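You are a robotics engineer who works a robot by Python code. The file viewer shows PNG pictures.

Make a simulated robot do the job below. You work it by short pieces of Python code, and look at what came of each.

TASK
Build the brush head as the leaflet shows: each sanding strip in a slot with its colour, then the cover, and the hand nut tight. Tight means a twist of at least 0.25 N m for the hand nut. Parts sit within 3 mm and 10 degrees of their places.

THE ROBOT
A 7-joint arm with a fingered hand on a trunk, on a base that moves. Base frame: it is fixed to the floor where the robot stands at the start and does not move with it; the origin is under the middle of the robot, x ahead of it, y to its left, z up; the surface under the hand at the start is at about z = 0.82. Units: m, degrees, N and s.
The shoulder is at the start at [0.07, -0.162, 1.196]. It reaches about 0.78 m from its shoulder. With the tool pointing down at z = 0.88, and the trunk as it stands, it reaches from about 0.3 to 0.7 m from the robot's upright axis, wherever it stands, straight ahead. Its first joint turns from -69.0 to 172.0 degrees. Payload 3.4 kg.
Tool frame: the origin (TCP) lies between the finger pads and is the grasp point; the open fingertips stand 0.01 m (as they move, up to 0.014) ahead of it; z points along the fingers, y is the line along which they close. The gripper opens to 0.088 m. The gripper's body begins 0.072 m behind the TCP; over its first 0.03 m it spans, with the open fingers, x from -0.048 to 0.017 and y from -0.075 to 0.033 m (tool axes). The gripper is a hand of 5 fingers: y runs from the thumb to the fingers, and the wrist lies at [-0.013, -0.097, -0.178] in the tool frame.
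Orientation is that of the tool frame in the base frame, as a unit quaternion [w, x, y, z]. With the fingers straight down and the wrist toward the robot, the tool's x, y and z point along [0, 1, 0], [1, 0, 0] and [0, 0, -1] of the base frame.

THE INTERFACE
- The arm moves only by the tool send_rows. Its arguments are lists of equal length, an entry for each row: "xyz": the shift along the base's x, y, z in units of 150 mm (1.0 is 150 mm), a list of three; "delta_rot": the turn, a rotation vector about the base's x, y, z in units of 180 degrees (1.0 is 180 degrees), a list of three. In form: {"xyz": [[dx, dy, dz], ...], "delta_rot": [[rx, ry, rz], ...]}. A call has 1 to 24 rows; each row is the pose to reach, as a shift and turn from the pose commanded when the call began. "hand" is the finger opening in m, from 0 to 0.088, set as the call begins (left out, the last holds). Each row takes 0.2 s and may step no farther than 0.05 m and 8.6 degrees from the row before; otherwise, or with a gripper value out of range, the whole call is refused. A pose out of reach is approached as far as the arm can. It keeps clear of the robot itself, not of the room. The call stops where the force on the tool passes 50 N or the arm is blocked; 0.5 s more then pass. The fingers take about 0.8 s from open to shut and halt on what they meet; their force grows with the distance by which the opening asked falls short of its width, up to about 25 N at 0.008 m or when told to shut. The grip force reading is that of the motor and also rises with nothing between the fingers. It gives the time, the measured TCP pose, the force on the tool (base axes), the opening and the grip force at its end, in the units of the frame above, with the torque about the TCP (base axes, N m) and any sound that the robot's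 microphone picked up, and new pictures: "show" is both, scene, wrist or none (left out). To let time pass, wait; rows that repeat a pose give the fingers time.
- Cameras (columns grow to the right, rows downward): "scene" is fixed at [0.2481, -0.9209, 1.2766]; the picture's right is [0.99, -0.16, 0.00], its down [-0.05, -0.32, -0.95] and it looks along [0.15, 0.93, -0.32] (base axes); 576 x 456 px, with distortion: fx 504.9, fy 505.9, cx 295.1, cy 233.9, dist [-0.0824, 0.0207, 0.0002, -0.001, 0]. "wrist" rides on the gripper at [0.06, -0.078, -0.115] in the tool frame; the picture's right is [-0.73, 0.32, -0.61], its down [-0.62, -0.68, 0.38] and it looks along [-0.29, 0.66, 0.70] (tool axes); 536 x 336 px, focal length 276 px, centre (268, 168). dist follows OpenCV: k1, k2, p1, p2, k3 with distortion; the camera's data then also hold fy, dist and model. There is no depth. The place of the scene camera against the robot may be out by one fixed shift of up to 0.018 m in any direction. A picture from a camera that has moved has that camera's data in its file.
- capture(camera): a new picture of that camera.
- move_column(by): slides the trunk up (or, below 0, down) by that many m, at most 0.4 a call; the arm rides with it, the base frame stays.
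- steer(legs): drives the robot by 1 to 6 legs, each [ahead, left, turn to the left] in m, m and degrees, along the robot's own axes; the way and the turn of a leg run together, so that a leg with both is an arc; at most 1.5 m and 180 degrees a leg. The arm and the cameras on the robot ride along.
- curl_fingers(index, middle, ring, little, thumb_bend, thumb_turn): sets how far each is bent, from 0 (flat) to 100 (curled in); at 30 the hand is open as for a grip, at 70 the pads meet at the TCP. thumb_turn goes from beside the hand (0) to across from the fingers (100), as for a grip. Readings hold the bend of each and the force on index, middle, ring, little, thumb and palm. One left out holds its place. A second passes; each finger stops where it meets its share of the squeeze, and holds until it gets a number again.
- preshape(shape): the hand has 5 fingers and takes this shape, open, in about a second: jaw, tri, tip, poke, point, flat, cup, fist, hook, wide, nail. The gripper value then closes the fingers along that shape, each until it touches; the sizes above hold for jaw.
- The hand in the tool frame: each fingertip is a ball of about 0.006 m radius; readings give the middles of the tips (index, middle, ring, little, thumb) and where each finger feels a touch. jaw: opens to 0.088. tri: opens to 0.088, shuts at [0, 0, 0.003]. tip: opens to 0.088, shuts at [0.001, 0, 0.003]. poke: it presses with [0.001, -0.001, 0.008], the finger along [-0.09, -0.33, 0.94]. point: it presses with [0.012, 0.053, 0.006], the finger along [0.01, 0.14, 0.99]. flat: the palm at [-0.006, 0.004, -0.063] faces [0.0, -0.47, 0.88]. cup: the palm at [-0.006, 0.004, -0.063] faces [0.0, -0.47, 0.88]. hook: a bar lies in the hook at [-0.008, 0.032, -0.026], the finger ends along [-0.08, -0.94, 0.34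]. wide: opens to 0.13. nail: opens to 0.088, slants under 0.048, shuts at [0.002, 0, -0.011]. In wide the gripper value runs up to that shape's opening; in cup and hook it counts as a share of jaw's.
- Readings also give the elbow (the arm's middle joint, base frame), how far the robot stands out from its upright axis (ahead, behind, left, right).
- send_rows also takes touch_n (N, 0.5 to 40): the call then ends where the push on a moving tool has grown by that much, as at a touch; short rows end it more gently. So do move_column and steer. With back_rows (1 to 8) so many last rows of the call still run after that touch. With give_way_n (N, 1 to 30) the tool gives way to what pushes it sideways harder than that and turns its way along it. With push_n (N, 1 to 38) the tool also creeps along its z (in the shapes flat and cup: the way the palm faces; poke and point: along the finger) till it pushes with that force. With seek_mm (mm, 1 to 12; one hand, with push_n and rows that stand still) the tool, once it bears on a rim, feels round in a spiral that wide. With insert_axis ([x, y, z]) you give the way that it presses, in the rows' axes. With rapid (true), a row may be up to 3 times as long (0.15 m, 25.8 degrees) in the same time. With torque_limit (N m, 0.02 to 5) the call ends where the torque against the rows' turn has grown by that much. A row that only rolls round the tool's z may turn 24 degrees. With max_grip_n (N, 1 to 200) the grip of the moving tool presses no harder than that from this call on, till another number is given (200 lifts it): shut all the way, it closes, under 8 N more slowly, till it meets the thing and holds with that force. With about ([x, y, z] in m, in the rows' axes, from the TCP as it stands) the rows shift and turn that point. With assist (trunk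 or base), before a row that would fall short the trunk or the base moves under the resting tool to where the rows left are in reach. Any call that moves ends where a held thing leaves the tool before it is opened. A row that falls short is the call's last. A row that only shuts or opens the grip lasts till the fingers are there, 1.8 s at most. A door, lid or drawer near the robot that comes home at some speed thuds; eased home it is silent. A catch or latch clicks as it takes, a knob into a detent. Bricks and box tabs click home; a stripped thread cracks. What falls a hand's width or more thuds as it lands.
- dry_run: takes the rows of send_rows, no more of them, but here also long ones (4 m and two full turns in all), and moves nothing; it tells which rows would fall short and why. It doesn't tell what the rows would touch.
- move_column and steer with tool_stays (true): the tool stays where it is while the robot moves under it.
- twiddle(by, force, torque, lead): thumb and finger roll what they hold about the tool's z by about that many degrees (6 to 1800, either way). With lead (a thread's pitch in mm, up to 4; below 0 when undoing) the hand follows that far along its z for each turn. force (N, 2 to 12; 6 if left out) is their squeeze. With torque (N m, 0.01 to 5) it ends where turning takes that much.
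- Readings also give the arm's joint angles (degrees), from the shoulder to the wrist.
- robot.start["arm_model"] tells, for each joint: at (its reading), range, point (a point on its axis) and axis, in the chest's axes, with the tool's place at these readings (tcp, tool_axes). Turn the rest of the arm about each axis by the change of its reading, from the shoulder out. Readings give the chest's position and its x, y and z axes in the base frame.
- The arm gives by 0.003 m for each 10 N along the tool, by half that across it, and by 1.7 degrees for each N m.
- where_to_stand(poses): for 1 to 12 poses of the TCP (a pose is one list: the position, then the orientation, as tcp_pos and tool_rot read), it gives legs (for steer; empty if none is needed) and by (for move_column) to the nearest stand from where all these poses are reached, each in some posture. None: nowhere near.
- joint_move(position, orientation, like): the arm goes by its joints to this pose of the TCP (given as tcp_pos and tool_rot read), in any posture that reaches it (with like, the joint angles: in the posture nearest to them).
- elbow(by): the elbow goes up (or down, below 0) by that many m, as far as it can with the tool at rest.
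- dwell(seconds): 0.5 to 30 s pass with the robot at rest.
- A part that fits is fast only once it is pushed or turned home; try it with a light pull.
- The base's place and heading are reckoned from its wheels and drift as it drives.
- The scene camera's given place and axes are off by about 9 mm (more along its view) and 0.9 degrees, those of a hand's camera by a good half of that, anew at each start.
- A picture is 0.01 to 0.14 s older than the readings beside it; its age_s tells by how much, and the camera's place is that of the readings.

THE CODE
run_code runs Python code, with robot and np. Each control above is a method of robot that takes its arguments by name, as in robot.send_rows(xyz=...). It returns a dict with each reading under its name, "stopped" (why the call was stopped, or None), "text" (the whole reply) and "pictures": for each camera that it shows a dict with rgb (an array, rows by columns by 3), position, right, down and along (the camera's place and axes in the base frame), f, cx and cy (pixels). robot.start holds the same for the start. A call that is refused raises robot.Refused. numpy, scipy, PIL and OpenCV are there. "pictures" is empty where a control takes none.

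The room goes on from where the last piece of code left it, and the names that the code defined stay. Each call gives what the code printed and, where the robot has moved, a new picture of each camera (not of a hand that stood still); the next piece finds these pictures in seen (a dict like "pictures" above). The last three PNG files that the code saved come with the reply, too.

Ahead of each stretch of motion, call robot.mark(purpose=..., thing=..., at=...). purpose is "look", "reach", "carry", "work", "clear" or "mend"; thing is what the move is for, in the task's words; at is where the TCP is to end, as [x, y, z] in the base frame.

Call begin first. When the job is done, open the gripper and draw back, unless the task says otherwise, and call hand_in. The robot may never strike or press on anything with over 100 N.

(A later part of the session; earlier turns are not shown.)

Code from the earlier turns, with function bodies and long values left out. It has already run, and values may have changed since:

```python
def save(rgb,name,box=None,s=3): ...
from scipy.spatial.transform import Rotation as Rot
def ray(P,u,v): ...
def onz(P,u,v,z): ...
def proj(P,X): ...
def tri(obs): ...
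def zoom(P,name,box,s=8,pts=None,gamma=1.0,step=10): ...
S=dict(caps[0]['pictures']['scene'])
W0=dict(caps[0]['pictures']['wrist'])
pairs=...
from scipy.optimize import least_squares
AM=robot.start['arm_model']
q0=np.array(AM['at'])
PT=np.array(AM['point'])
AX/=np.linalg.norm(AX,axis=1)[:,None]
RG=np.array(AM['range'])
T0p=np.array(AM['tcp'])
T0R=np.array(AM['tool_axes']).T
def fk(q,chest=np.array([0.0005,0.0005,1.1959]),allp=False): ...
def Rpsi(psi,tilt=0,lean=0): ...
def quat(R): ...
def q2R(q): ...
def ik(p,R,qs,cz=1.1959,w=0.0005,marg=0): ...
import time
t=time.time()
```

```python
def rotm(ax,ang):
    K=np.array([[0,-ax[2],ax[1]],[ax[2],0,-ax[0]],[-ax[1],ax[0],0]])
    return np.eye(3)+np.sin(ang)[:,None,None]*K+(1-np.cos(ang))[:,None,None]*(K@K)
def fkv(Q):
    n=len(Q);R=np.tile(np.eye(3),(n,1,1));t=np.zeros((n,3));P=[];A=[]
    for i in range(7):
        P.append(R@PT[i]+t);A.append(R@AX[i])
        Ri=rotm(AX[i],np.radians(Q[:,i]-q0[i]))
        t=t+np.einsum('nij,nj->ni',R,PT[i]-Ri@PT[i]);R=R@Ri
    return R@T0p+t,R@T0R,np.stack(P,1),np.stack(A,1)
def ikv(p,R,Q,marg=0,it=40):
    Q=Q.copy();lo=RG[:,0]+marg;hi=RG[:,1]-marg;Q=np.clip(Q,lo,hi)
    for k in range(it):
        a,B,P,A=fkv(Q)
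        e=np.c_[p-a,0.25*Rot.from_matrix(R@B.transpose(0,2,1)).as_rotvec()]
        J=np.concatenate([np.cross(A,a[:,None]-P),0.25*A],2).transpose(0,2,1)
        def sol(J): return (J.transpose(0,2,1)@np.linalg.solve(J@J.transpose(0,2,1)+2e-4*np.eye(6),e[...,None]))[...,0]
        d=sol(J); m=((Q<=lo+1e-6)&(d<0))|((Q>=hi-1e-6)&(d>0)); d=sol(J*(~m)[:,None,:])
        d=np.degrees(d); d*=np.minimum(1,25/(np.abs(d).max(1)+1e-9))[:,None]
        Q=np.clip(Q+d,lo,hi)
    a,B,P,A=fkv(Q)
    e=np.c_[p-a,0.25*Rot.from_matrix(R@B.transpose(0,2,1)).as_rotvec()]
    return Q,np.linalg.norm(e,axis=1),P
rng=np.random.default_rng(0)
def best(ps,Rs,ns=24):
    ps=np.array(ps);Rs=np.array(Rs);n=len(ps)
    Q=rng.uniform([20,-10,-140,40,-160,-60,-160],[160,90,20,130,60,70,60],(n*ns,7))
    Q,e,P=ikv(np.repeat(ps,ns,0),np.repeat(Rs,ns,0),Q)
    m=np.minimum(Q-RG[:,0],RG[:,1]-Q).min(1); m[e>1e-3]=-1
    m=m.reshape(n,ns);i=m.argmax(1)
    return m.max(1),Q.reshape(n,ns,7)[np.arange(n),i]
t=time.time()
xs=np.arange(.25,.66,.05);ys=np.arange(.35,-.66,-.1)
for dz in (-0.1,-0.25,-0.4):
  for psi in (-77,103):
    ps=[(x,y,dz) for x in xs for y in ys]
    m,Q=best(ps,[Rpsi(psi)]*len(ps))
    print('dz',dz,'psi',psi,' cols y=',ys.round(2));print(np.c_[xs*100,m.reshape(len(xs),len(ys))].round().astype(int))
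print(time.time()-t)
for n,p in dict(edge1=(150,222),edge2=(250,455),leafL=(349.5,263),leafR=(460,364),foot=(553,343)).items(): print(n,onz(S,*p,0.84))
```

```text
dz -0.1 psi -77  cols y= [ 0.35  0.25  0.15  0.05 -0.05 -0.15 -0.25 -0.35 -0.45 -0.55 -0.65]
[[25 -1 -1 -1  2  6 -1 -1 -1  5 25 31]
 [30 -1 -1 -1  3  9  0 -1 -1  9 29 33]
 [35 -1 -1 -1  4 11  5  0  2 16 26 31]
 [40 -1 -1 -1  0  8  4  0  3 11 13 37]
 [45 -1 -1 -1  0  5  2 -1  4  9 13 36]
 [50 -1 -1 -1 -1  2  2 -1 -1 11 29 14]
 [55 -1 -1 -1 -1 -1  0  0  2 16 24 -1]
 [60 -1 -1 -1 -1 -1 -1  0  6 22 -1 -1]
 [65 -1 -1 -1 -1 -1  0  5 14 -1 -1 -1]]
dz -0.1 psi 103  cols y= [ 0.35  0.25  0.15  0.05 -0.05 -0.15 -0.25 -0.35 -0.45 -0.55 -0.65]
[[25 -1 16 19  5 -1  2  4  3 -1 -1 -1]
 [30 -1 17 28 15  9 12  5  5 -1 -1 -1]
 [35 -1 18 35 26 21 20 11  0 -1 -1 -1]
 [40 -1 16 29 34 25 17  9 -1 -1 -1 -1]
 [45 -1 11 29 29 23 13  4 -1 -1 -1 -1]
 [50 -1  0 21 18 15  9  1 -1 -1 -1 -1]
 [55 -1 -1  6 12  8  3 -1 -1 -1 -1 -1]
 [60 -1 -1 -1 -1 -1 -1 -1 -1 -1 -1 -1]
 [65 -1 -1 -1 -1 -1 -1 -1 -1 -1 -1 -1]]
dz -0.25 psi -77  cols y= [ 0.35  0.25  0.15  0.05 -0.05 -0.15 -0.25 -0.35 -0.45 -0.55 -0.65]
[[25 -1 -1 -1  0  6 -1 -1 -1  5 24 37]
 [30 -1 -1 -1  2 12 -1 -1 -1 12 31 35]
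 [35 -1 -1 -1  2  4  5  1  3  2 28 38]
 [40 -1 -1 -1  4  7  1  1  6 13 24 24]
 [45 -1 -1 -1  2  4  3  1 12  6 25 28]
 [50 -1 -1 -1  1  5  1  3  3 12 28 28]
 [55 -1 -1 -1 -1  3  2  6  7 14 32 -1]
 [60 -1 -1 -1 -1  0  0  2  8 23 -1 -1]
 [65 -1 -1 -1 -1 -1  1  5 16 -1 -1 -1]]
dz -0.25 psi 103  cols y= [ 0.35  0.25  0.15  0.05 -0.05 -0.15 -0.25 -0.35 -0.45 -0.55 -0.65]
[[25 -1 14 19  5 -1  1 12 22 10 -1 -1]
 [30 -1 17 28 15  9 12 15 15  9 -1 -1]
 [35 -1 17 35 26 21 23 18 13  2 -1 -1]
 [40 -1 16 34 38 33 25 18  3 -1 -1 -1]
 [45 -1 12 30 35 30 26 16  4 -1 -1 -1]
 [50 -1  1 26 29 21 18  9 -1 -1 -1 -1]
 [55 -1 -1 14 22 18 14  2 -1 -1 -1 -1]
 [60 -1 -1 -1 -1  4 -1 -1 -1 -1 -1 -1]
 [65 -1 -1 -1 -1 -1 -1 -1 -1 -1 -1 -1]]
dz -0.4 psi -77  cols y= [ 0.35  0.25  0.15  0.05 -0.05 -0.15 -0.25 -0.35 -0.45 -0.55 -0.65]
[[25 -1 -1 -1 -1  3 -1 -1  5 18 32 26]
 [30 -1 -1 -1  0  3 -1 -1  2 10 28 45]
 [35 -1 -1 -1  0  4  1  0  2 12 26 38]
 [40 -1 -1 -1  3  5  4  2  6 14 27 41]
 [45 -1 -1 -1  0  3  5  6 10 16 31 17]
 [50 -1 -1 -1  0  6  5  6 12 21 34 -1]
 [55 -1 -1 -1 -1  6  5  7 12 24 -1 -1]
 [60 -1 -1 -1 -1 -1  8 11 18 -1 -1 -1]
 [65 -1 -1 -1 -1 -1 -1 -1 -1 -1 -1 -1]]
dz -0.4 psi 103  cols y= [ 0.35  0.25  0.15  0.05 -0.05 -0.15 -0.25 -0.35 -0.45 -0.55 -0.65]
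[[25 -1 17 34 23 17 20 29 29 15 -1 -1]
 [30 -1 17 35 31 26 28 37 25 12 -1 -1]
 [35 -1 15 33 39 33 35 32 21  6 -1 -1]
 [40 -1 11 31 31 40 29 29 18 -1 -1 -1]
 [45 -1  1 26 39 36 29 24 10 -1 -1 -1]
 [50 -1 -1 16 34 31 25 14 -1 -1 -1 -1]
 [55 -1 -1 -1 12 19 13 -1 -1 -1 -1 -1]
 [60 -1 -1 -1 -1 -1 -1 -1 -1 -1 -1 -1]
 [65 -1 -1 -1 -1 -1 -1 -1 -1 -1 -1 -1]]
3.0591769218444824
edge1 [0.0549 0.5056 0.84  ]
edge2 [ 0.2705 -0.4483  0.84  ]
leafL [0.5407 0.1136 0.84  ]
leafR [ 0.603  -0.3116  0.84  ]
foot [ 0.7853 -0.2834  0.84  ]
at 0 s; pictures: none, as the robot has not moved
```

```python
def pert(P,d):
    R=Rot.from_rotvec(d[3:6]).as_matrix();Q=dict(P)
    Q['position']=np.array(P['position'])+d[:3]
    for k in('right','down','along'):Q[k]=R@np.array(P[k])
    return Q
keys=list(pairs)
def f(x):
    S2=pert(S,x[:6]);W2=pert(W0,x[6:12]);X=x[12:].reshape(-1,3);r=[]
    for k,p in zip(keys,X):
        r+=list(proj(S2,p)[0]-pairs[k][0])+list(proj(W2,p)[0]-pairs[k][1])
    r+=list(x[:3]/0.012)+list(x[3:6]/0.01)+list(x[6:9]/0.003)+list(x[9:12]/0.005)
    r+=[(X[keys.index('plate -x+y')][2]-0.83)/0.005,(X[keys.index('nut hole')][2]-0.84)/0.005]
    return np.array(r)
x0=np.r_[np.zeros(12),np.ravel([tri([(S,*a),(W0,*b)])[0] for a,b in pairs.values()])]
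r=least_squares(f,x0);print(r.x[:12],r.cost)
for k,p in zip(keys,r.x[12:].reshape(-1,3)):print(k,p)
S1=pert(S,r.x[:6]);zt=r.x[12:].reshape(-1,3)[-3,2];zp=r.x[12:].reshape(-1,3)[5,2]
for p in ((302.8,295),(316.7,309.8),(331.7,327),(349.5,346.3)): print('blue',onz(S1,*p,zt))
pc=(onz(S1,240.5,279,zp)+onz(S1,336,297.5,zp))/2;print('plate centre',pc)
o,d=ray(S1,286,218.3);tt=np.linalg.norm(pc[:2]-o[:2])/np.linalg.norm(d[:2]);H=o+d*tt;print('hub top',H)
for p in ((290.5,222.3),(281.3,222.3),(275.3,219.9),(275.7,216.7),(282,214.8),(291,214.9),(297,217),(297,220)):
    v=onz(S1,*p,H[2])-H;print(np.degrees(np.arctan2(v[1],v[0])),np.linalg.norm(v))
print('hub R',np.linalg.norm(onz(S1,265.3,218.5,H[2])-onz(S1,307.3,218.5,H[2]))/2)
for n,p in dict(edge1=(150,222),edge2=(250,455),leafL=(349.5,263),leafR=(460,364),foot=(553,343)).items(): print(n,onz(S1,*p,zp-.01))
```

```text
[ 0.0119 -0.0146 -0.0084 -0.0124 -0.008   0.0003 -0.0007  0.0009 -0.0017  0.0021  0.0035 -0.0023] 5.014971096531254
screw -x+y [0.3199 0.0039 0.8364]
screw -x-y [ 0.3457 -0.1125  0.836 ]
nut hole [0.5452 0.3389 0.843 ]
redrack -x-y [0.2506 0.1114 0.8512]
redrack +x-y [0.3379 0.1318 0.8498]
plate -x+y [0.3043 0.0137 0.8332]
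plate -x-y [ 0.3361 -0.1289  0.8335]
r4 yellow end [0.264  0.1469 0.9267]
r4 yel/red [0.2937 0.1542 0.9257]
r1 yellow end [0.2287 0.3016 0.9262]
r1 yel/red [0.2588 0.3068 0.9259]
blue [ 0.3841 -0.2582  0.9257]
blue [ 0.3957 -0.3074  0.9257]
blue [ 0.406  -0.3579  0.9257]
blue [ 0.4173 -0.4078  0.9257]
plate centre [ 0.391  -0.0403  0.8332]
hub top [ 0.3895 -0.0401  0.9775]
-79.05137279602398 0.025241940568529745
-117.88234999185948 0.025567387397723223
-161.53964673235197 0.022280162923891605
145.58089588001684 0.021800609410466295
101.22942660252488 0.023146585616227098
57.70480122032628 0.023495355465067053
13.608708158965237 0.022471745992676068
-34.28219361163215 0.022821378581569872
hub R 0.03945962932856686
edge1 [0.0745 0.4518 0.8232]
edge2 [ 0.2859 -0.4654  0.8232]
leafL [0.5545 0.0889 0.8232]
leafR [ 0.6212 -0.3264  0.8232]
foot [ 0.8065 -0.2963  0.8232]
at 0 s; pictures: none, as the robot has not moved
```

```python
def ikm(p,R,Q,margs=(0,4,8,13,20,28)):
    # largest joint margin at which the pose is still met
    Q,e,P=ikv(p,R,Q,0,30); m=np.where(e<1e-3,0.,-1.);ok=e<1e-3
    for g in margs[1:]:
        idx=np.where(ok)[0]
        if not len(idx):break
        Q2,e2,_=ikv(p[idx],R[idx],Q[idx],g,12);good=e2<1e-3
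        Q[idx[good]]=Q2[good];m[idx[good]]=g;ok[idx[~good]]=False
    return m,Q
def best(ps,Rs,ns=8):
    ps=np.array(ps);Rs=np.array(Rs);n=len(ps)
    Q=rng.uniform([20,-10,-140,40,-160,-60,-160],[160,90,20,130,60,70,60],(n*ns,7))
    m,Q=ikm(np.repeat(ps,ns,0),np.repeat(Rs,ns,0),Q)
    m=m.reshape(n,ns);i=m.argmax(1)
    return m.max(1),Q.reshape(n,ns,7)[np.arange(n),i]
psis=np.arange(-167,194,22.5)[:-1]
print('psi      ',psis.round().astype(int))
t=time.time()
for dz in (-0.2,-0.35):
  for x in (.35,.5):
    for y in (0.15,-0.05,-0.25,-0.45):
        m,Q=best([(x,y,dz)]*len(psis),[Rpsi(a) for a in psis],16)
        print(dz,x,y,m.astype(int))
print(time.time()-t)
```

```text
psi       [-167 -144 -122 -100  -77  -54  -32  -10   13   36   58   80  103  126  148  170]
-0.2 0.35 0.15 [-1 -1 -1 -1 -1 -1 -1  4  8 20 20 20 28 28 20  8]
-0.2 0.35 -0.05 [ 8  4  4  8  8  8  0 -1 -1 -1  0  8 13 20 20  8]
-0.2 0.35 -0.25 [ 0  0  0  0 -1 -1 -1 -1 -1  4 13 20 13 13  8  4]
-0.2 0.35 -0.45 [13 20 13 13 13 13 13 20 28 28 20  8  0 -1 -1  4]
-0.2 0.5 0.15 [-1 -1 -1 -1 -1 -1  0  8 20 28 28 28 20  8 -1 -1]
-0.2 0.5 -0.05 [-1 -1 -1 -1  4  8 13 13 20 28 28 28 20  8 -1 -1]
-0.2 0.5 -0.25 [-1  0 -1 -1  0  4  8 20 28 28 28 20  8 -1 -1 -1]
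-0.2 0.5 -0.45 [-1  0 20  8 13 20 28 28 28 20  8 -1 -1 -1 -1 -1]
-0.35 0.35 0.15 [ 0 -1 -1 -1 -1 -1 -1  0  4 13 28 28 28 28 20  8]
-0.35 0.35 -0.05 [13  8  8  4  4  4  0  0  4  8 13 20 28 28 20 13]
-0.35 0.35 -0.25 [ 4  4  0  0 -1 -1  0  4  8 13 20 28 28 20 13  8]
-0.35 0.35 -0.45 [20 20  8  8 13 20 28 28 28 28 28 13  4  0  0  8]
-0.35 0.5 0.15 [-1 -1 -1 -1 -1 -1  0  8 13 28 28 28 20 -1 -1 -1]
-0.35 0.5 -0.05 [-1 -1 -1  0  4  8  8 13 20 28 28 28 28 13  0 -1]
-0.35 0.5 -0.25 [-1  8  0  4  4  8 13 28 28 28 28 28 13  0 -1 -1]
-0.35 0.5 -0.45 [-1 -1 20 13 13 20 28 28 28 28  8 -1 -1 -1 -1 -1]
1.5786526203155518
at 0 s; pictures: none, as the robot has not moved
```

```python
HUB=np.array([0.39,-0.04]);A0=12.5
def u(a): return np.array([np.cos(np.radians(a)),np.sin(np.radians(a))])
RED=[np.array([0.2588,0.3068])+(np.array([0.2937,0.1542])-[0.2588,0.3068])*i/3-0.008*u(A0) for i in range(4)]
BLUE=[np.array(p)-0.008*u(A0) for p in ((0.3841,-0.2582),(0.3957,-0.3074),(0.406,-0.3579),(0.4173,-0.4078))]
slots={'red':[193,103,13,-77],'blue':[148,58,-32,-122]}
def score(st,tilts=(0,),verbose=False,ns=8):
    bx,by,h,cz=st;Rh=Rot.from_euler('z',-h,degrees=True).as_matrix();ps=[];Rs=[];ks=[]
    def add(k,xy,z,psi,t):
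        ps.append(Rh@np.array([xy[0]-bx,xy[1]-by,z-cz]));Rs.append(Rpsi(psi-h,t));ks.append(k)
    for t in tilts:
      for g in 'AB':
        for c,L in (('red',RED),('blue',BLUE)):
            for i in range(4): add(('pick',c,g,t,i),L[i],0.93,A0+(90 if g=='B' else -90),t)
            for phi in slots[c]:
                for z in (1.08,0.965): add(('place',phi,g,t,z),HUB+0.055*u(phi),z,phi+(-90 if g=='B' else 90),t)
    m,Q=best(ps,Rs,ns);M=dict(zip(ks,m));out={}
    for c in slots:
        for phi in slots[c]:
            o=[(min(M['place',phi,g,t,1.08],M['place',phi,g,t,0.965],sorted(M['pick',c,g,t,i] for i in range(4))[1]),-abs(t),g,t) for g in 'AB' for t in tilts]
            o=max(o);out[phi]=(int(o[0]),o[2],o[3])
    if verbose: return out,M,dict(zip(ks,Q))
    return out
t=time.time();res=[]
for cz in (1.25,1.35,1.44):
    print(cz,score((0,0,0,cz),ns=16));print(cz,score((0,0,0,cz),(-25,0,25),ns=12))
while time.time()-t<50:
    bx,by=rng.uniform(-0.25,0.03),rng.uniform(-0.2,0.4)
    if (np.array([bx,by])-[0.0745,0.4518])@u(13)>-0.17: continue
    st=(bx,by,rng.uniform(-50,40),rng.uniform(1.25,1.44));o=score(st);res.append((st,o))
print(len(res))
for key in (lambda r:sorted(v[0] for v in r[1].values()),lambda r:sorted(r[1][p][0] for p in slots['red']),lambda r:sorted(r[1][p][0] for p in slots['blue'])):
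    for st,o in sorted(res,key=key,reverse=True)[:5]: print(np.round(st,2),{k:f'{v[0]}{v[1]}' for k,v in o.items()})
    print()
```

```text
1.25 {193: (13, 'B', 0), 103: (4, 'B', 0), 13: (4, 'B', 0), -77: (-1, 'B', 0), 148: (0, 'B', 0), 58: (8, 'B', 0), -32: (0, 'A', 0), -122: (13, 'B', 0)}
1.25 {193: (13, 'B', 0), 103: (8, 'B', -25), 13: (4, 'B', 0), -77: (-1, 'B', 0), 148: (0, 'B', 0), 58: (8, 'B', 0), -32: (0, 'A', 0), -122: (20, 'B', -25)}
1.35 {193: (13, 'B', 0), 103: (8, 'B', 0), 13: (4, 'B', 0), -77: (4, 'B', 0), 148: (4, 'B', 0), 58: (4, 'B', 0), -32: (4, 'A', 0), -122: (13, 'B', 0)}
1.35 {193: (13, 'B', 0), 103: (8, 'B', 0), 13: (4, 'B', 0), -77: (4, 'B', 0), 148: (4, 'B', 0), 58: (4, 'B', 0), -32: (13, 'A', 25), -122: (28, 'B', -25)}
1.44 {193: (13, 'B', 0), 103: (8, 'B', 0), 13: (4, 'B', 0), -77: (8, 'B', 0), 148: (8, 'B', 0), 58: (8, 'A', 0), -32: (8, 'A', 0), -122: (8, 'B', 0)}
1.44 {193: (13, 'B', 0), 103: (8, 'B', 0), 13: (4, 'B', 0), -77: (8, 'B', 0), 148: (8, 'B', 0), 58: (8, 'A', 0), -32: (20, 'A', 25), -122: (28, 'B', -25)}
351
[-0.05  0.23 35.13  1.33] {193: '13B', 103: '4B', 13: '13B', -77: '13B', 148: '13A', 58: '8A', -32: '20A', -122: '4A'}
[-0.09  0.16 33.3   1.34] {193: '20B', 103: '4B', 13: '13B', -77: '8B', 148: '13A', 58: '8A', -32: '28A', -122: '4A'}
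[-0.01 -0.12 24.59  1.41] {193: '13B', 103: '4B', 13: '4B', -77: '8B', 148: '8B', 58: '4B', -32: '4A', -122: '28B'}
[-0.02  0.03  4.67  1.38] {193: '20B', 103: '8B', 13: '4B', -77: '4B', 148: '4B', 58: '8A', -32: '8A', -122: '4B'}
[-0.03 -0.06 19.08  1.38] {193: '13B', 103: '8B', 13: '4B', -77: '4B', 148: '4B', 58: '4B', -32: '4A', -122: '20B'}

[-0.21  0.15 40.    1.41] {193: '13B', 103: '20B', 13: '28B', -77: '8A', 148: '-1B', 58: '-1B', -32: '-1B', -122: '-1B'}
[-0.14  0.21 27.41  1.35] {193: '20B', 103: '20B', 13: '20B', -77: '4A', 148: '13A', 58: '-1B', -32: '20A', -122: '20A'}
[-0.15  0.18 38.86  1.35] {193: '20B', 103: '13B', 13: '28B', -77: '4A', 148: '20A', 58: '-1B', -32: '20A', -122: '13A'}
[-0.1   0.26 29.29  1.39] {193: '20B', 103: '20B', 13: '13B', -77: '4A', 148: '-1B', 58: '-1B', -32: '-1B', -122: '-1B'}
[-0.08  0.24 20.78  1.37] {193: '28B', 103: '13B', 13: '13B', -77: '4B', 148: '4A', 58: '0A', -32: '28A', -122: '13A'}

[-0.09 -0.15 12.94  1.4 ] {193: '-1B', 103: '-1B', 13: '-1B', -77: '-1B', 148: '28B', 58: '8B', -32: '8A', -122: '20B'}
[-0.06 -0.17 33.13  1.43] {193: '-1B', 103: '-1B', 13: '-1B', -77: '-1B', 148: '20B', 58: '8A', -32: '8A', -122: '28B'}
[-0.09 -0.1  27.26  1.42] {193: '20B', 103: '8B', 13: '0B', -77: '4B', 148: '20B', 58: '8A', -32: '8A', -122: '20B'}
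[-0.09 -0.14 28.42  1.41] {193: '8B', 103: '8B', 13: '0B', -77: '0B', 148: '20B', 58: '8B', -32: '8A', -122: '20B'}
[-0.07 -0.1   8.5   1.43] {193: '-1B', 103: '-1B', 13: '-1B', -77: '-1B', 148: '20B', 58: '8B', -32: '8A', -122: '20B'}
at 0 s; pictures: none, as the robot has not moved
```

```python
for cz in (1.38,1.43):
    o,M,QQ=score((0,0,0,cz),verbose=True,ns=32);print(cz)
    for k in M: print('  ',k,M[k],QQ[k].round()) if (k[0]=='place' and k[4]==1.08) or (k[0]=='pick' and k[4] in(0,3)) else None
for phi,g in ((193,'B'),(103,'B'),(13,'B'),(-77,'B'),(148,'B'),(58,'B'),(-32,'B'),(-32,'A'),(-122,'B'),(-122,'A')):
    psi=phi+(-90 if g=='B' else 90)
    r=robot.where_to_stand(poses=[list(HUB+.055*u(phi))+[z]+quat(Rpsi(psi)) for z in (1.08,1.02,.965)])
    print(phi,g,r['text'])
```

```text
1.38
   ('pick', 'red', 'A', 0, 0) -1.0 [  59.  -23. -118.   75.   66.  -81. -172.]
   ('pick', 'red', 'A', 0, 3) -1.0 [-21. -23. -41.  88. -63. -81. 114.]
   ('place', 193, 'A', 0, 1.08) 8.0 [ 112.   -8. -139.  122.  -84.   71.   12.]
   ('place', 103, 'A', 0, 1.08) 8.0 [ 102.   -2. -136.   83.  146.  -73. -139.]
   ('place', 13, 'A', 0, 1.08) 28.0 [ 77.  37. -96.  95. 109. -53. -57.]
   ('place', -77, 'A', 0, 1.08) 8.0 [  75.   50. -104.  136.   27.  -73.   85.]
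   ('pick', 'blue', 'A', 0, 0) 4.0 [  81.   35. -142.  107. -131.   77.   -7.]
   ('pick', 'blue', 'A', 0, 3) 13.0 [  78.   56. -134.   92. -138.   64.  -34.]
   ('place', 148, 'A', 0, 1.08) 8.0 [ 109.  -10. -139.  100.  -51.   71.   21.]
   ('place', 58, 'A', 0, 1.08) 13.0 [  90.   18. -115.   81.  134.  -68. -102.]
   ('place', -32, 'A', 0, 1.08) 20.0 [ 47.  47. -61. 117.  61. -61.   3.]
   ('place', -122, 'A', 0, 1.08) 0.0 [ 108.    9. -142.  138. -128.   81.  -11.]
   ('pick', 'red', 'B', 0, 0) 4.0 [ 26. -19. -73.  66.  39. -59. -34.]
   ('pick', 'red', 'B', 0, 3) 28.0 [ 39.  11. -86.  94.  55. -53. -25.]
   ('place', 193, 'B', 0, 1.08) 20.0 [ 56.  50. -75. 123.  88. -61. -39.]
   ('place', 103, 'B', 0, 1.08) 8.0 [ 100.   13. -131.  132. -147.   73.  -55.]
   ('place', 13, 'B', 0, 1.08) 4.0 [ 107.   -6. -138.   96.  -82.   77.  -12.]
   ('place', -77, 'B', 0, 1.08) 4.0 [ 105.   11. -143.   87.  -39.   73.   30.]
   ('pick', 'blue', 'B', 0, 0) 28.0 [  69.   57. -119.   80.  -41.   46.   65.]
   ('pick', 'blue', 'B', 0, 3) -1.0 [  57.   42. -147.   15. -164.  -81. -155.]
   ('place', 148, 'B', 0, 1.08) 8.0 [  49.   44.  -75.  136. -138.   67. -151.]
   ('place', 58, 'B', 0, 1.08) 8.0 [ 108.   -4. -136.  115. -113.   73.  -23.]
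   ('place', -32, 'B', 0, 1.08) 0.0 [ 104.    0. -140.   84.  -58.   81.    5.]
   ('place', -122, 'B', 0, 1.08) 20.0 [  98.   34. -127.  103.  -47.   59.   75.]
1.43
   ('pick', 'red', 'A', 0, 0) -1.0 [ 170.  -23.  -98.  139. -164.  -19. -172.]
   ('pick', 'red', 'A', 0, 3) -1.0 [  61.  -23. -133.   69. -105.   81.    4.]
   ('place', 193, 'A', 0, 1.08) 4.0 [  99.   -5. -139.  116.  -93.   77.   15.]
   ('place', 103, 'A', 0, 1.08) 8.0 [  93.   -1. -134.   77.  138.  -73. -138.]
   ('place', 13, 'A', 0, 1.08) 28.0 [ 68.  35. -92.  90. 104. -53. -60.]
   ('place', -77, 'A', 0, 1.08) 13.0 [  72.   48. -111.  129.   18.  -68.   90.]
   ('pick', 'blue', 'A', 0, 0) 8.0 [  -1.  -15.   18.   97.  133.   73. -117.]
   ('pick', 'blue', 'A', 0, 3) 20.0 [  64.   53. -123.   81.   38.  -61.  144.]
   ('place', 148, 'A', 0, 1.08) 8.0 [  98.   -8. -138.   94.  -60.   73.   25.]
   ('place', 58, 'A', 0, 1.08) 20.0 [  89.   12. -127.   75.  143.  -61. -112.]
   ('place', -32, 'A', 0, 1.08) 28.0 [  84.   45. -119.  112.   52.  -27.   29.]
   ('place', -122, 'A', 0, 1.08) 0.0 [  99.    6. -147.  131.   46.  -81.  172.]
   ('pick', 'red', 'B', 0, 0) 0.0 [ 21. -23. -67.  51.  37. -52. -47.]
   ('pick', 'red', 'B', 0, 3) 28.0 [ 44.   9. -99.  84.  61. -38. -26.]
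   ('place', 193, 'B', 0, 1.08) 20.0 [ 45.  47. -71. 117.  82. -61. -44.]
   ('place', 103, 'B', 0, 1.08) 8.0 [  92.   12. -134.  127.   25.  -73.  127.]
   ('place', 13, 'B', 0, 1.08) 4.0 [  98.   -6. -139.   91.  -88.   77.  -10.]
   ('place', -77, 'B', 0, 1.08) 4.0 [  97.   10. -143.   82.  -42.   71.   30.]
   ('pick', 'blue', 'B', 0, 0) 28.0 [  61.   51. -117.   68.  -35.   46.   57.]
   ('pick', 'blue', 'B', 0, 3) -1.0 [  58.   45. -130.   27.   -9.   72.   30.]
   ('place', 148, 'B', 0, 1.08) 13.0 [  74.   41. -114.  130.   26.  -47.   55.]
   ('place', 58, 'B', 0, 1.08) 8.0 [ 100.   -5. -139.  110. -119.   73.  -21.]
   ('place', -32, 'B', 0, 1.08) 0.0 [  99.   -4. -147.   79.  -56.   75.    3.]
   ('place', -122, 'B', 0, 1.08) 20.0 [  90.   33. -127.   98.  130.  -57. -108.]
193 B legs: []
by: 0.0
103 B legs: []
by: 0.0
13 B legs: []
by: 0.0
-77 B legs: []
by: 0.1
148 B legs: []
by: 0.0
58 B legs: []
by: 0.0
-32 B legs: [[0.075, 0.0, 0.0]]
by: 0.0
-32 A legs: []
by: 0.0
-122 B legs: []
by: 0.0
-122 A legs: []
by: -0.1
at 0 s; pictures: scene, wrist
```

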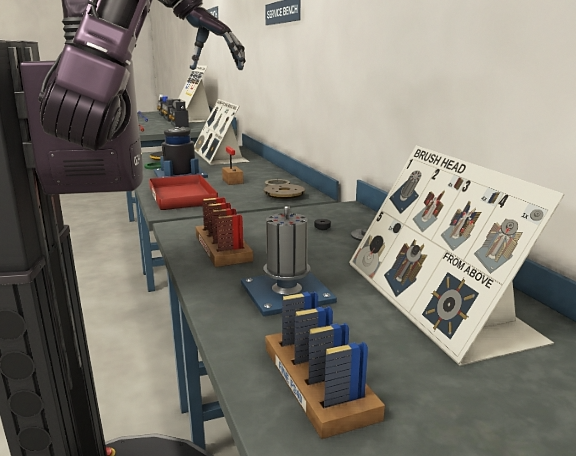

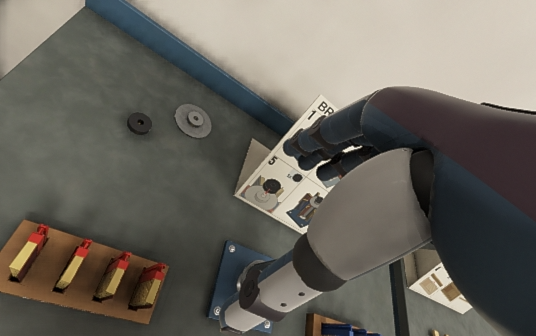

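```python
from scipy.spatial.transform import Slerp
cmd={'p':np.array(robot.start['tcp_pos']),'R':q2R(robot.start['tool_rot'])}
last=robot.start; VIEWS={}
W0['tp']=np.array(robot.start['tcp_pos']);W0['tR']=q2R(robot.start['tool_rot']);VIEWS['w0']=W0
def psi_of(R): return np.degrees(np.arctan2(R[1,1],R[0,1]))
def rep(r,full=False):
    R=q2R(r['tool_rot'])
    print('t',r['time_s'],'stop',r['stopped'],'p',r['tcp_pos'],'psi %.1f'%psi_of(R),'z',R[:,2].round(3),'F',r['contact_force'],'T',r['wrist_torque'],'w',r['gripper_width'],'g',r['grip_force'],'ff',r['finger forces'],'q',r['joint angles'])
    if full: print(r['text'])
def rows_from(poses,p0=None,R0=None):
    p0=cmd['p'] if p0 is None else p0;R0=cmd['R'] if R0 is None else R0
    xyz=[((np.array(p)-p0)/0.15).tolist() for p,R in poses]
    rot=[(Rot.from_matrix(R@R0.T).as_rotvec()/np.pi).tolist() for p,R in poses]
    return xyz,rot
def send(poses,quiet=False,**kw):
    global last
    xyz,rot=rows_from(poses)
    r=robot.send_rows(xyz=xyz,delta_rot=rot,**kw);last=r
    if r['stopped']: cmd['p']=np.array(r['tcp_pos']);cmd['R']=q2R(r['tool_rot'])
    else: cmd['p']=np.array(poses[-1][0],float);cmd['R']=poses[-1][1]
    if not quiet: rep(r)
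    return r
def dry(poses):
    xyz,rot=rows_from(poses);print(robot.dry_run(xyz=xyz,delta_rot=rot)['text'])
def line(p1,R1,n=None,p0=None,R0=None,v=0.04,w=7.5):
    p0=cmd['p'] if p0 is None else np.array(p0);R0=cmd['R'] if R0 is None else R0;p1=np.array(p1,float)
    rv=Rot.from_matrix(R1@R0.T).as_rotvec()
    if n is None:n=max(1,int(np.ceil(max(np.linalg.norm(p1-p0)/v,np.degrees(np.linalg.norm(rv))/w))))
    return [(p0+(p1-p0)*s,Rot.from_rotvec(rv*s).as_matrix()@R0) for s in np.arange(1,n+1)/n]
def look(name,n=3,scene=False):
    cs=[robot.capture(camera='wrist')['pictures']['wrist'] for i in range(n)]
    P=dict(cs[-1]);P['rgb']=np.mean([c['rgb'] for c in cs],0).round().astype(np.uint8)
    P['tp']=np.array(last['tcp_pos']);P['tR']=q2R(last['tool_rot']);P['q']=last['joint angles'];P['tips']=last['fingertips'];VIEWS[name]=P
    if scene:
        cs=[robot.capture(camera='scene')['pictures']['scene'] for i in range(n)]
        Q=dict(cs[-1]);Q['rgb']=np.mean([c['rgb'] for c in cs],0).round().astype(np.uint8);VIEWS[name+'s']=Q
    return P
pg=np.r_[RED[3],0.99]
path=line(pg,Rpsi(103),14)
dry(path+[(np.r_[RED[3],0.91],Rpsi(103)),(np.r_[RED[3],1.08],Rpsi(103)),(np.r_[HUB+.055*u(103),1.08],Rpsi(13)),(np.r_[HUB+.055*u(103),.965],Rpsi(13))])
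dry(path+[(np.r_[RED[3],0.91],Rpsi(103)),(np.r_[RED[3],1.08],Rpsi(103)),(np.r_[HUB+.055*u(193),1.08],Rpsi(103)),(np.r_[HUB+.055*u(193),.965],Rpsi(103))])
robot.mark(purpose='reach',thing='red sanding strip',at=[*RED[3],0.91])
r=robot.preshape(shape='tri');last=r;rep(r,True)
```

```text
every row is in reach
fingertips at the last pose, as now bent (base frame): [[0.425, 0.03, 0.962], [0.429, 0.016, 0.961], [0.432, 0.003, 0.964], [0.433, -0.01, 0.98], [0.329, 0.003, 0.963]]
would fall short: row 17, 18 (row 17: joint 3, 5 at its end (1 is at the shoulder); short by 0.069 m and 0.0 degrees; another posture of the arm reaches the last pose; with assist the robot looks for a place from which the rows are in reach)
fingertips at the last pose, as now bent (base frame): [[0.321, -0.005, 0.962], [0.334, -0.001, 0.961], [0.348, 0.002, 0.964], [0.361, 0.003, 0.98], [0.348, -0.101, 0.963]]
t 0.9 stop None p [0.2741, 0.1902, 1.2509] psi -0.0 z [ 0.001  0.001 -1.   ] F [-0.1, 0.4, -0.6] T [0.03, 0.01, 0.01] w 0.0863 g 0.1 ff [0.1, 0.0, 0.0, 0.0, 0.0, 0.0] q [156.9, -9.8, -91.5, 96.0, -61.1, 80.8, -76.9]
time_s: 0.9
tcp_pos: [0.2741, 0.1902, 1.2509]
tool_rot: [0.0, 0.707, 0.707, 0.001]
contact_force: [-0.1, 0.4, -0.6]
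wrist_torque: [0.03, 0.01, 0.01]
gripper_width: 0.0863
grip_force: 0.1
shape: tri
bend: [31.0, 30.0, 92.0, 92.0, 30.0, 97.0]
finger forces: [0.1, 0.0, 0.0, 0.0, 0.0, 0.0]
fingertips: [[0.0064, 0.0488, 0.002], [-0.0068, 0.0497, 0.0032], [-0.0206, -0.0063, -0.0422], [-0.0313, -0.0066, -0.0472], [0.0007, -0.0497, 0.0011]]
joint angles: [156.9, -9.8, -91.5, 96.0, -61.1, 80.8, -76.9]
elbow: [0.1895, -0.0821, 1.4729]
trunk travel left (down, up): [-0.682, 0.258]
robot x, y, heading: [-0.0001, -0.0039, 0.1]
stands out: [0.338, 0.261, 0.268, 0.261]
chest position: [0.0004, 0.0005, 1.1959]
chest axes: [[1.0, 0.0, 0.0], [0.0, 1.0, 0.0002], [0.0, -0.0002, 1.0]]
at 1 s; pictures: scene, wrist
```

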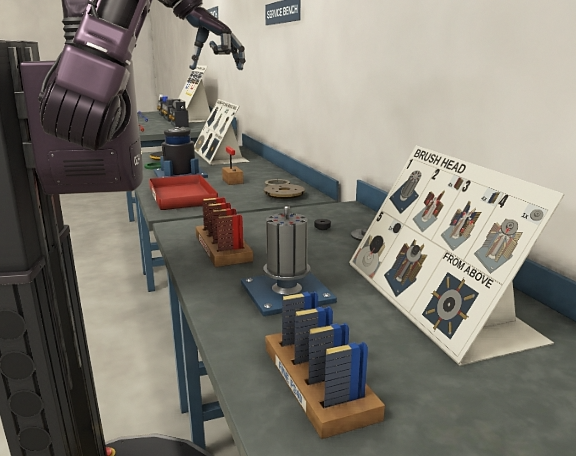

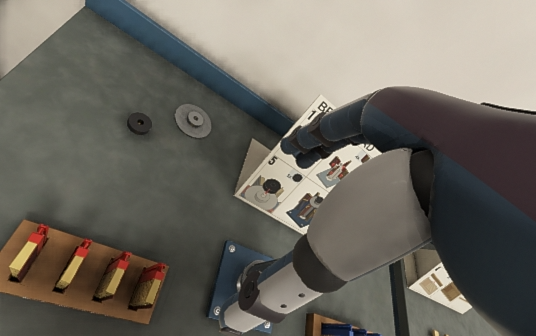

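```python
send(line([0.281,0.165,1.10],Rpsi(50),7),hand=0.045);look('w1',scene=True)
send(line([0.285,0.152,0.985],Rpsi(103),7));look('w2',scene=True)
zoom(VIEWS['w1'],'a.png',(0,0,536,336),3,step=20);zoom(VIEWS['w2'],'b.png',(0,0,536,336),3,step=20)
print(last['fingertips'])
```

```text
t 3.0 stop None p [0.2829, 0.1656, 1.0992] psi 49.8 z [ 0.001 -0.003 -1.   ] F [-0.5, -0.1, 0.7] T [0.02, 0.02, 0.02] w 0.045 g 0.0 ff [0.0, 0.0, 0.0, 0.1, 0.0, 0.1] q [128.9, 1.2, -98.4, 128.0, -103.6, 54.3, -90.0]
t 5.1 stop None p [0.2874, 0.1521, 0.9851] psi 103.1 z [-0.002 -0.    -1.   ] F [0.3, -0.3, 0.2] T [-0.01, 0.03, 0.01] w 0.045 g 0.1 ff [0.1, 0.0, 0.0, 0.0, 0.1, 0.0] q [113.8, 3.3, -119.2, 120.0, -88.8, 18.5, -168.6]
[[0.0061, 0.0278, 0.0025], [-0.0063, 0.0284, 0.0031], [-0.021, -0.0063, -0.0463], [-0.0307, -0.0071, -0.0519], [-0.0007, -0.0291, 0.0023]]
at 5 s; pictures: scene, wrist, a.png, b.png
```

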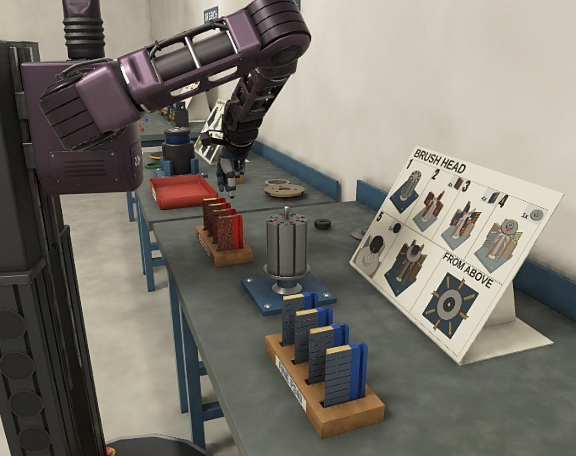

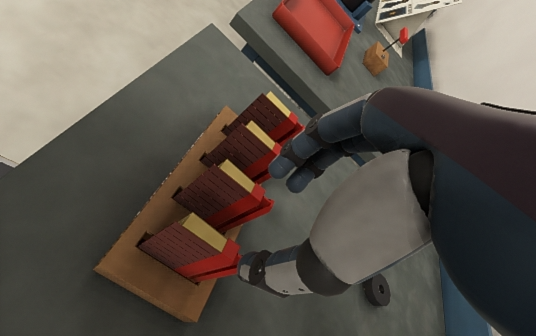

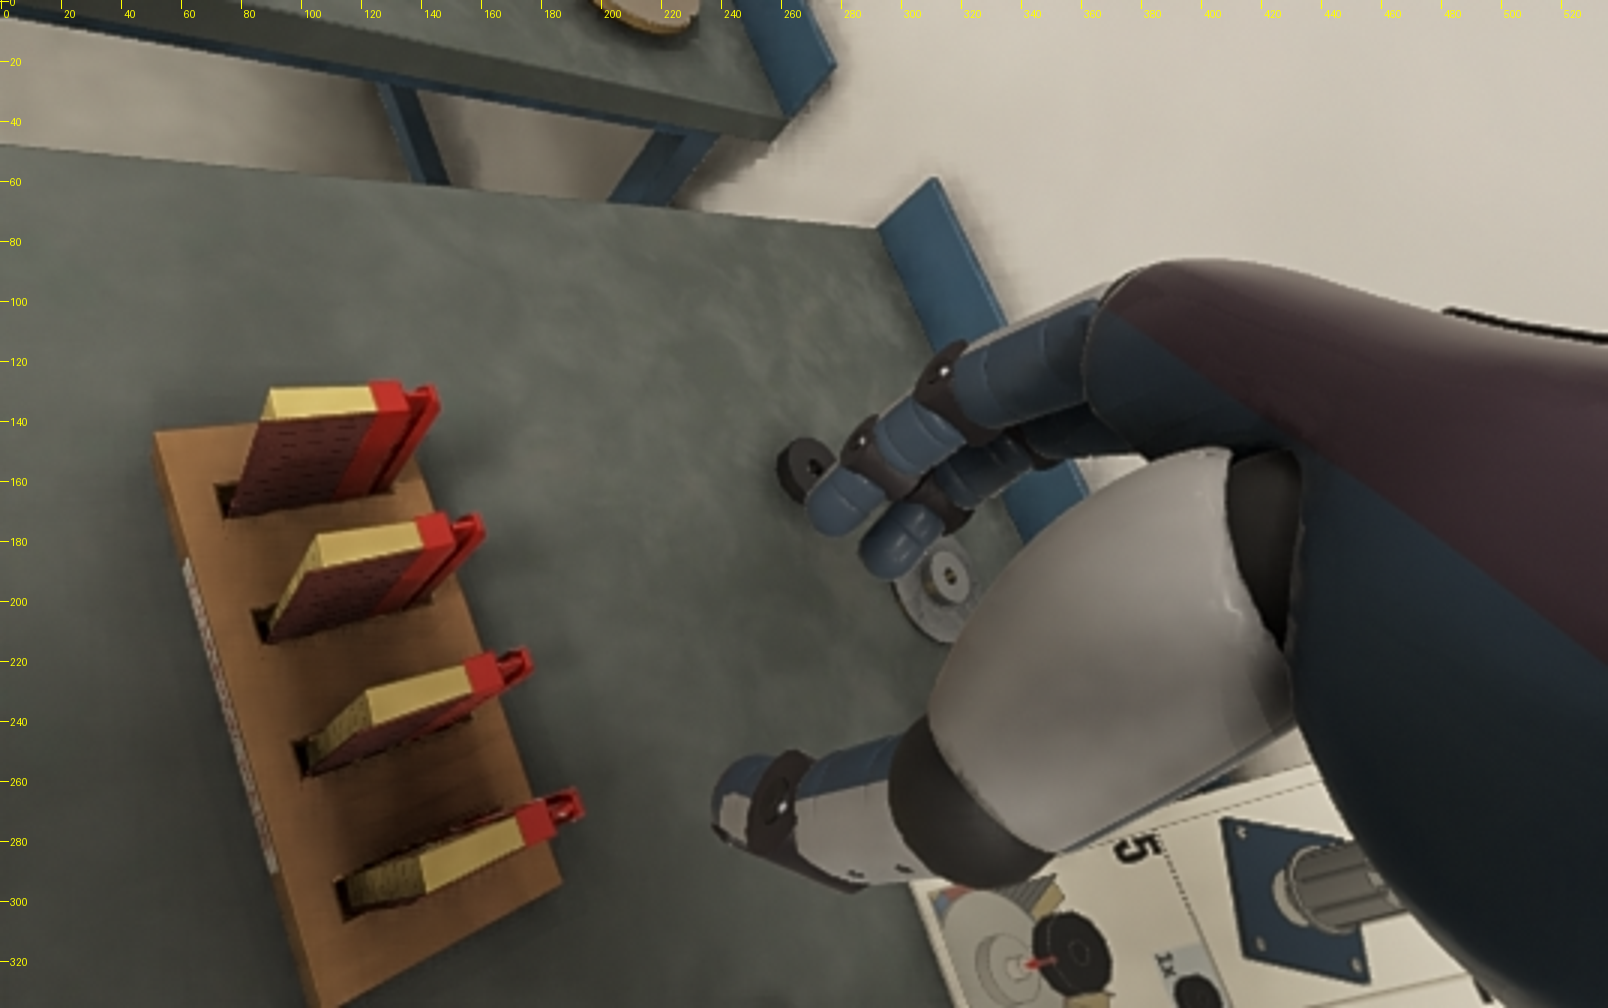

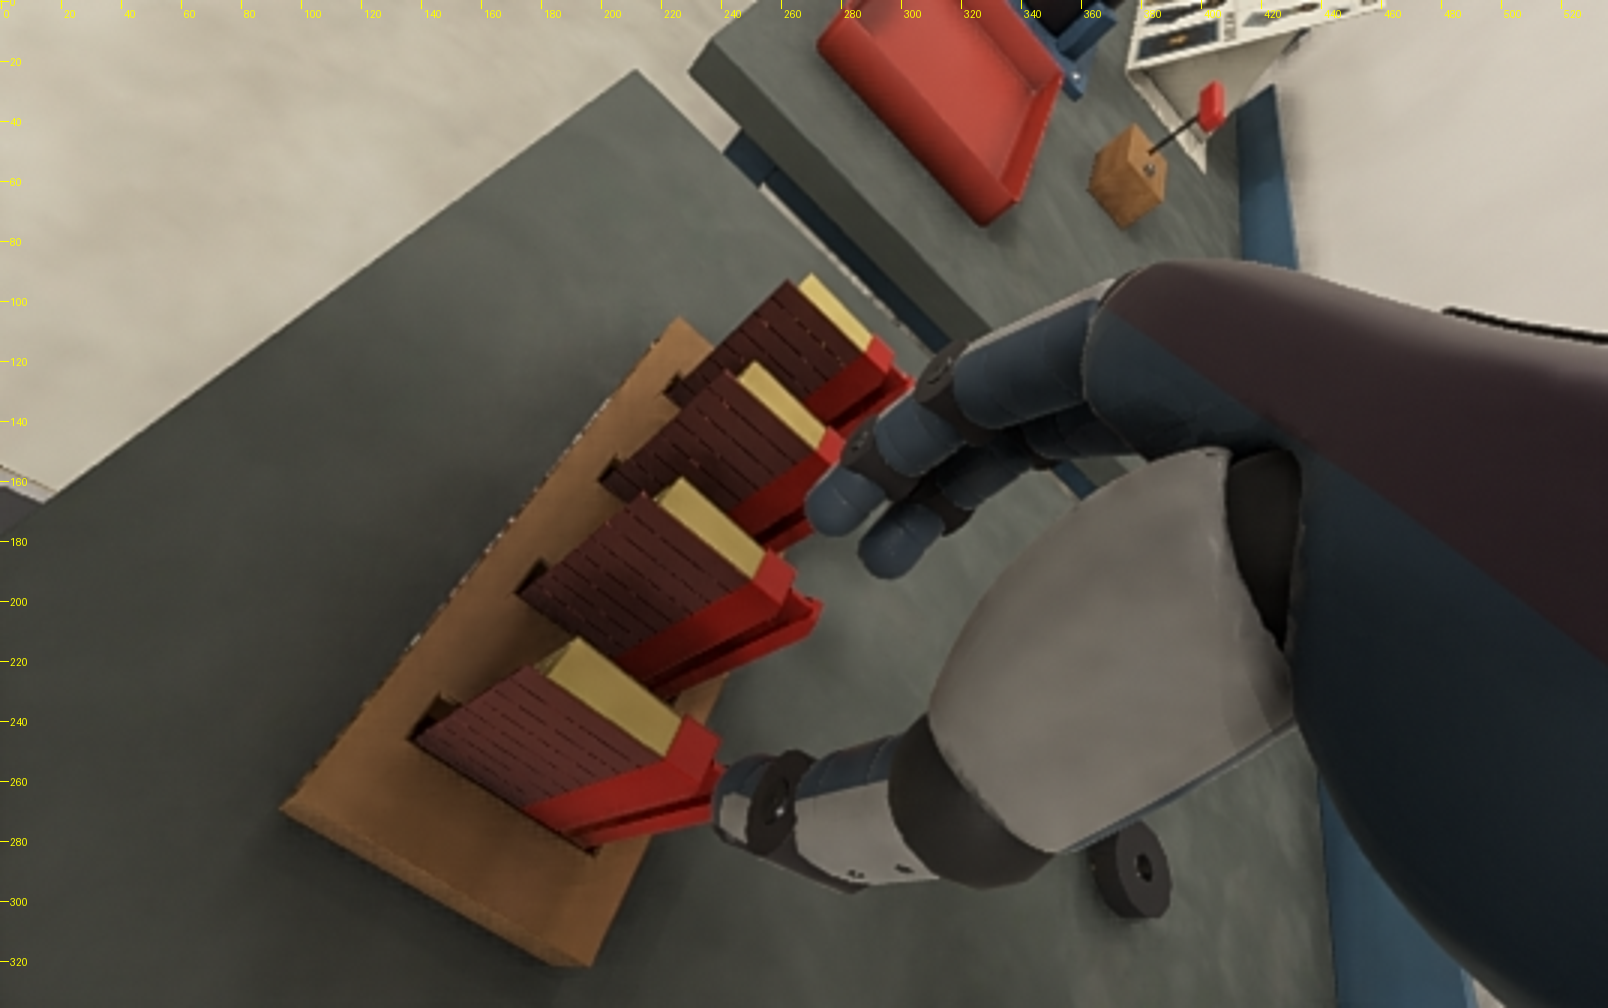

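```python
zoom(VIEWS['w1'],'a.png',(45,120,195,230),10,gamma=.8);zoom(VIEWS['w1'],'b.png',(70,205,205,336),10,gamma=.8);zoom(VIEWS['w2'],'c.png',(125,150,280,295),9,gamma=.8)
```

```text
at 5 s; pictures: a.png, b.png, c.png
```

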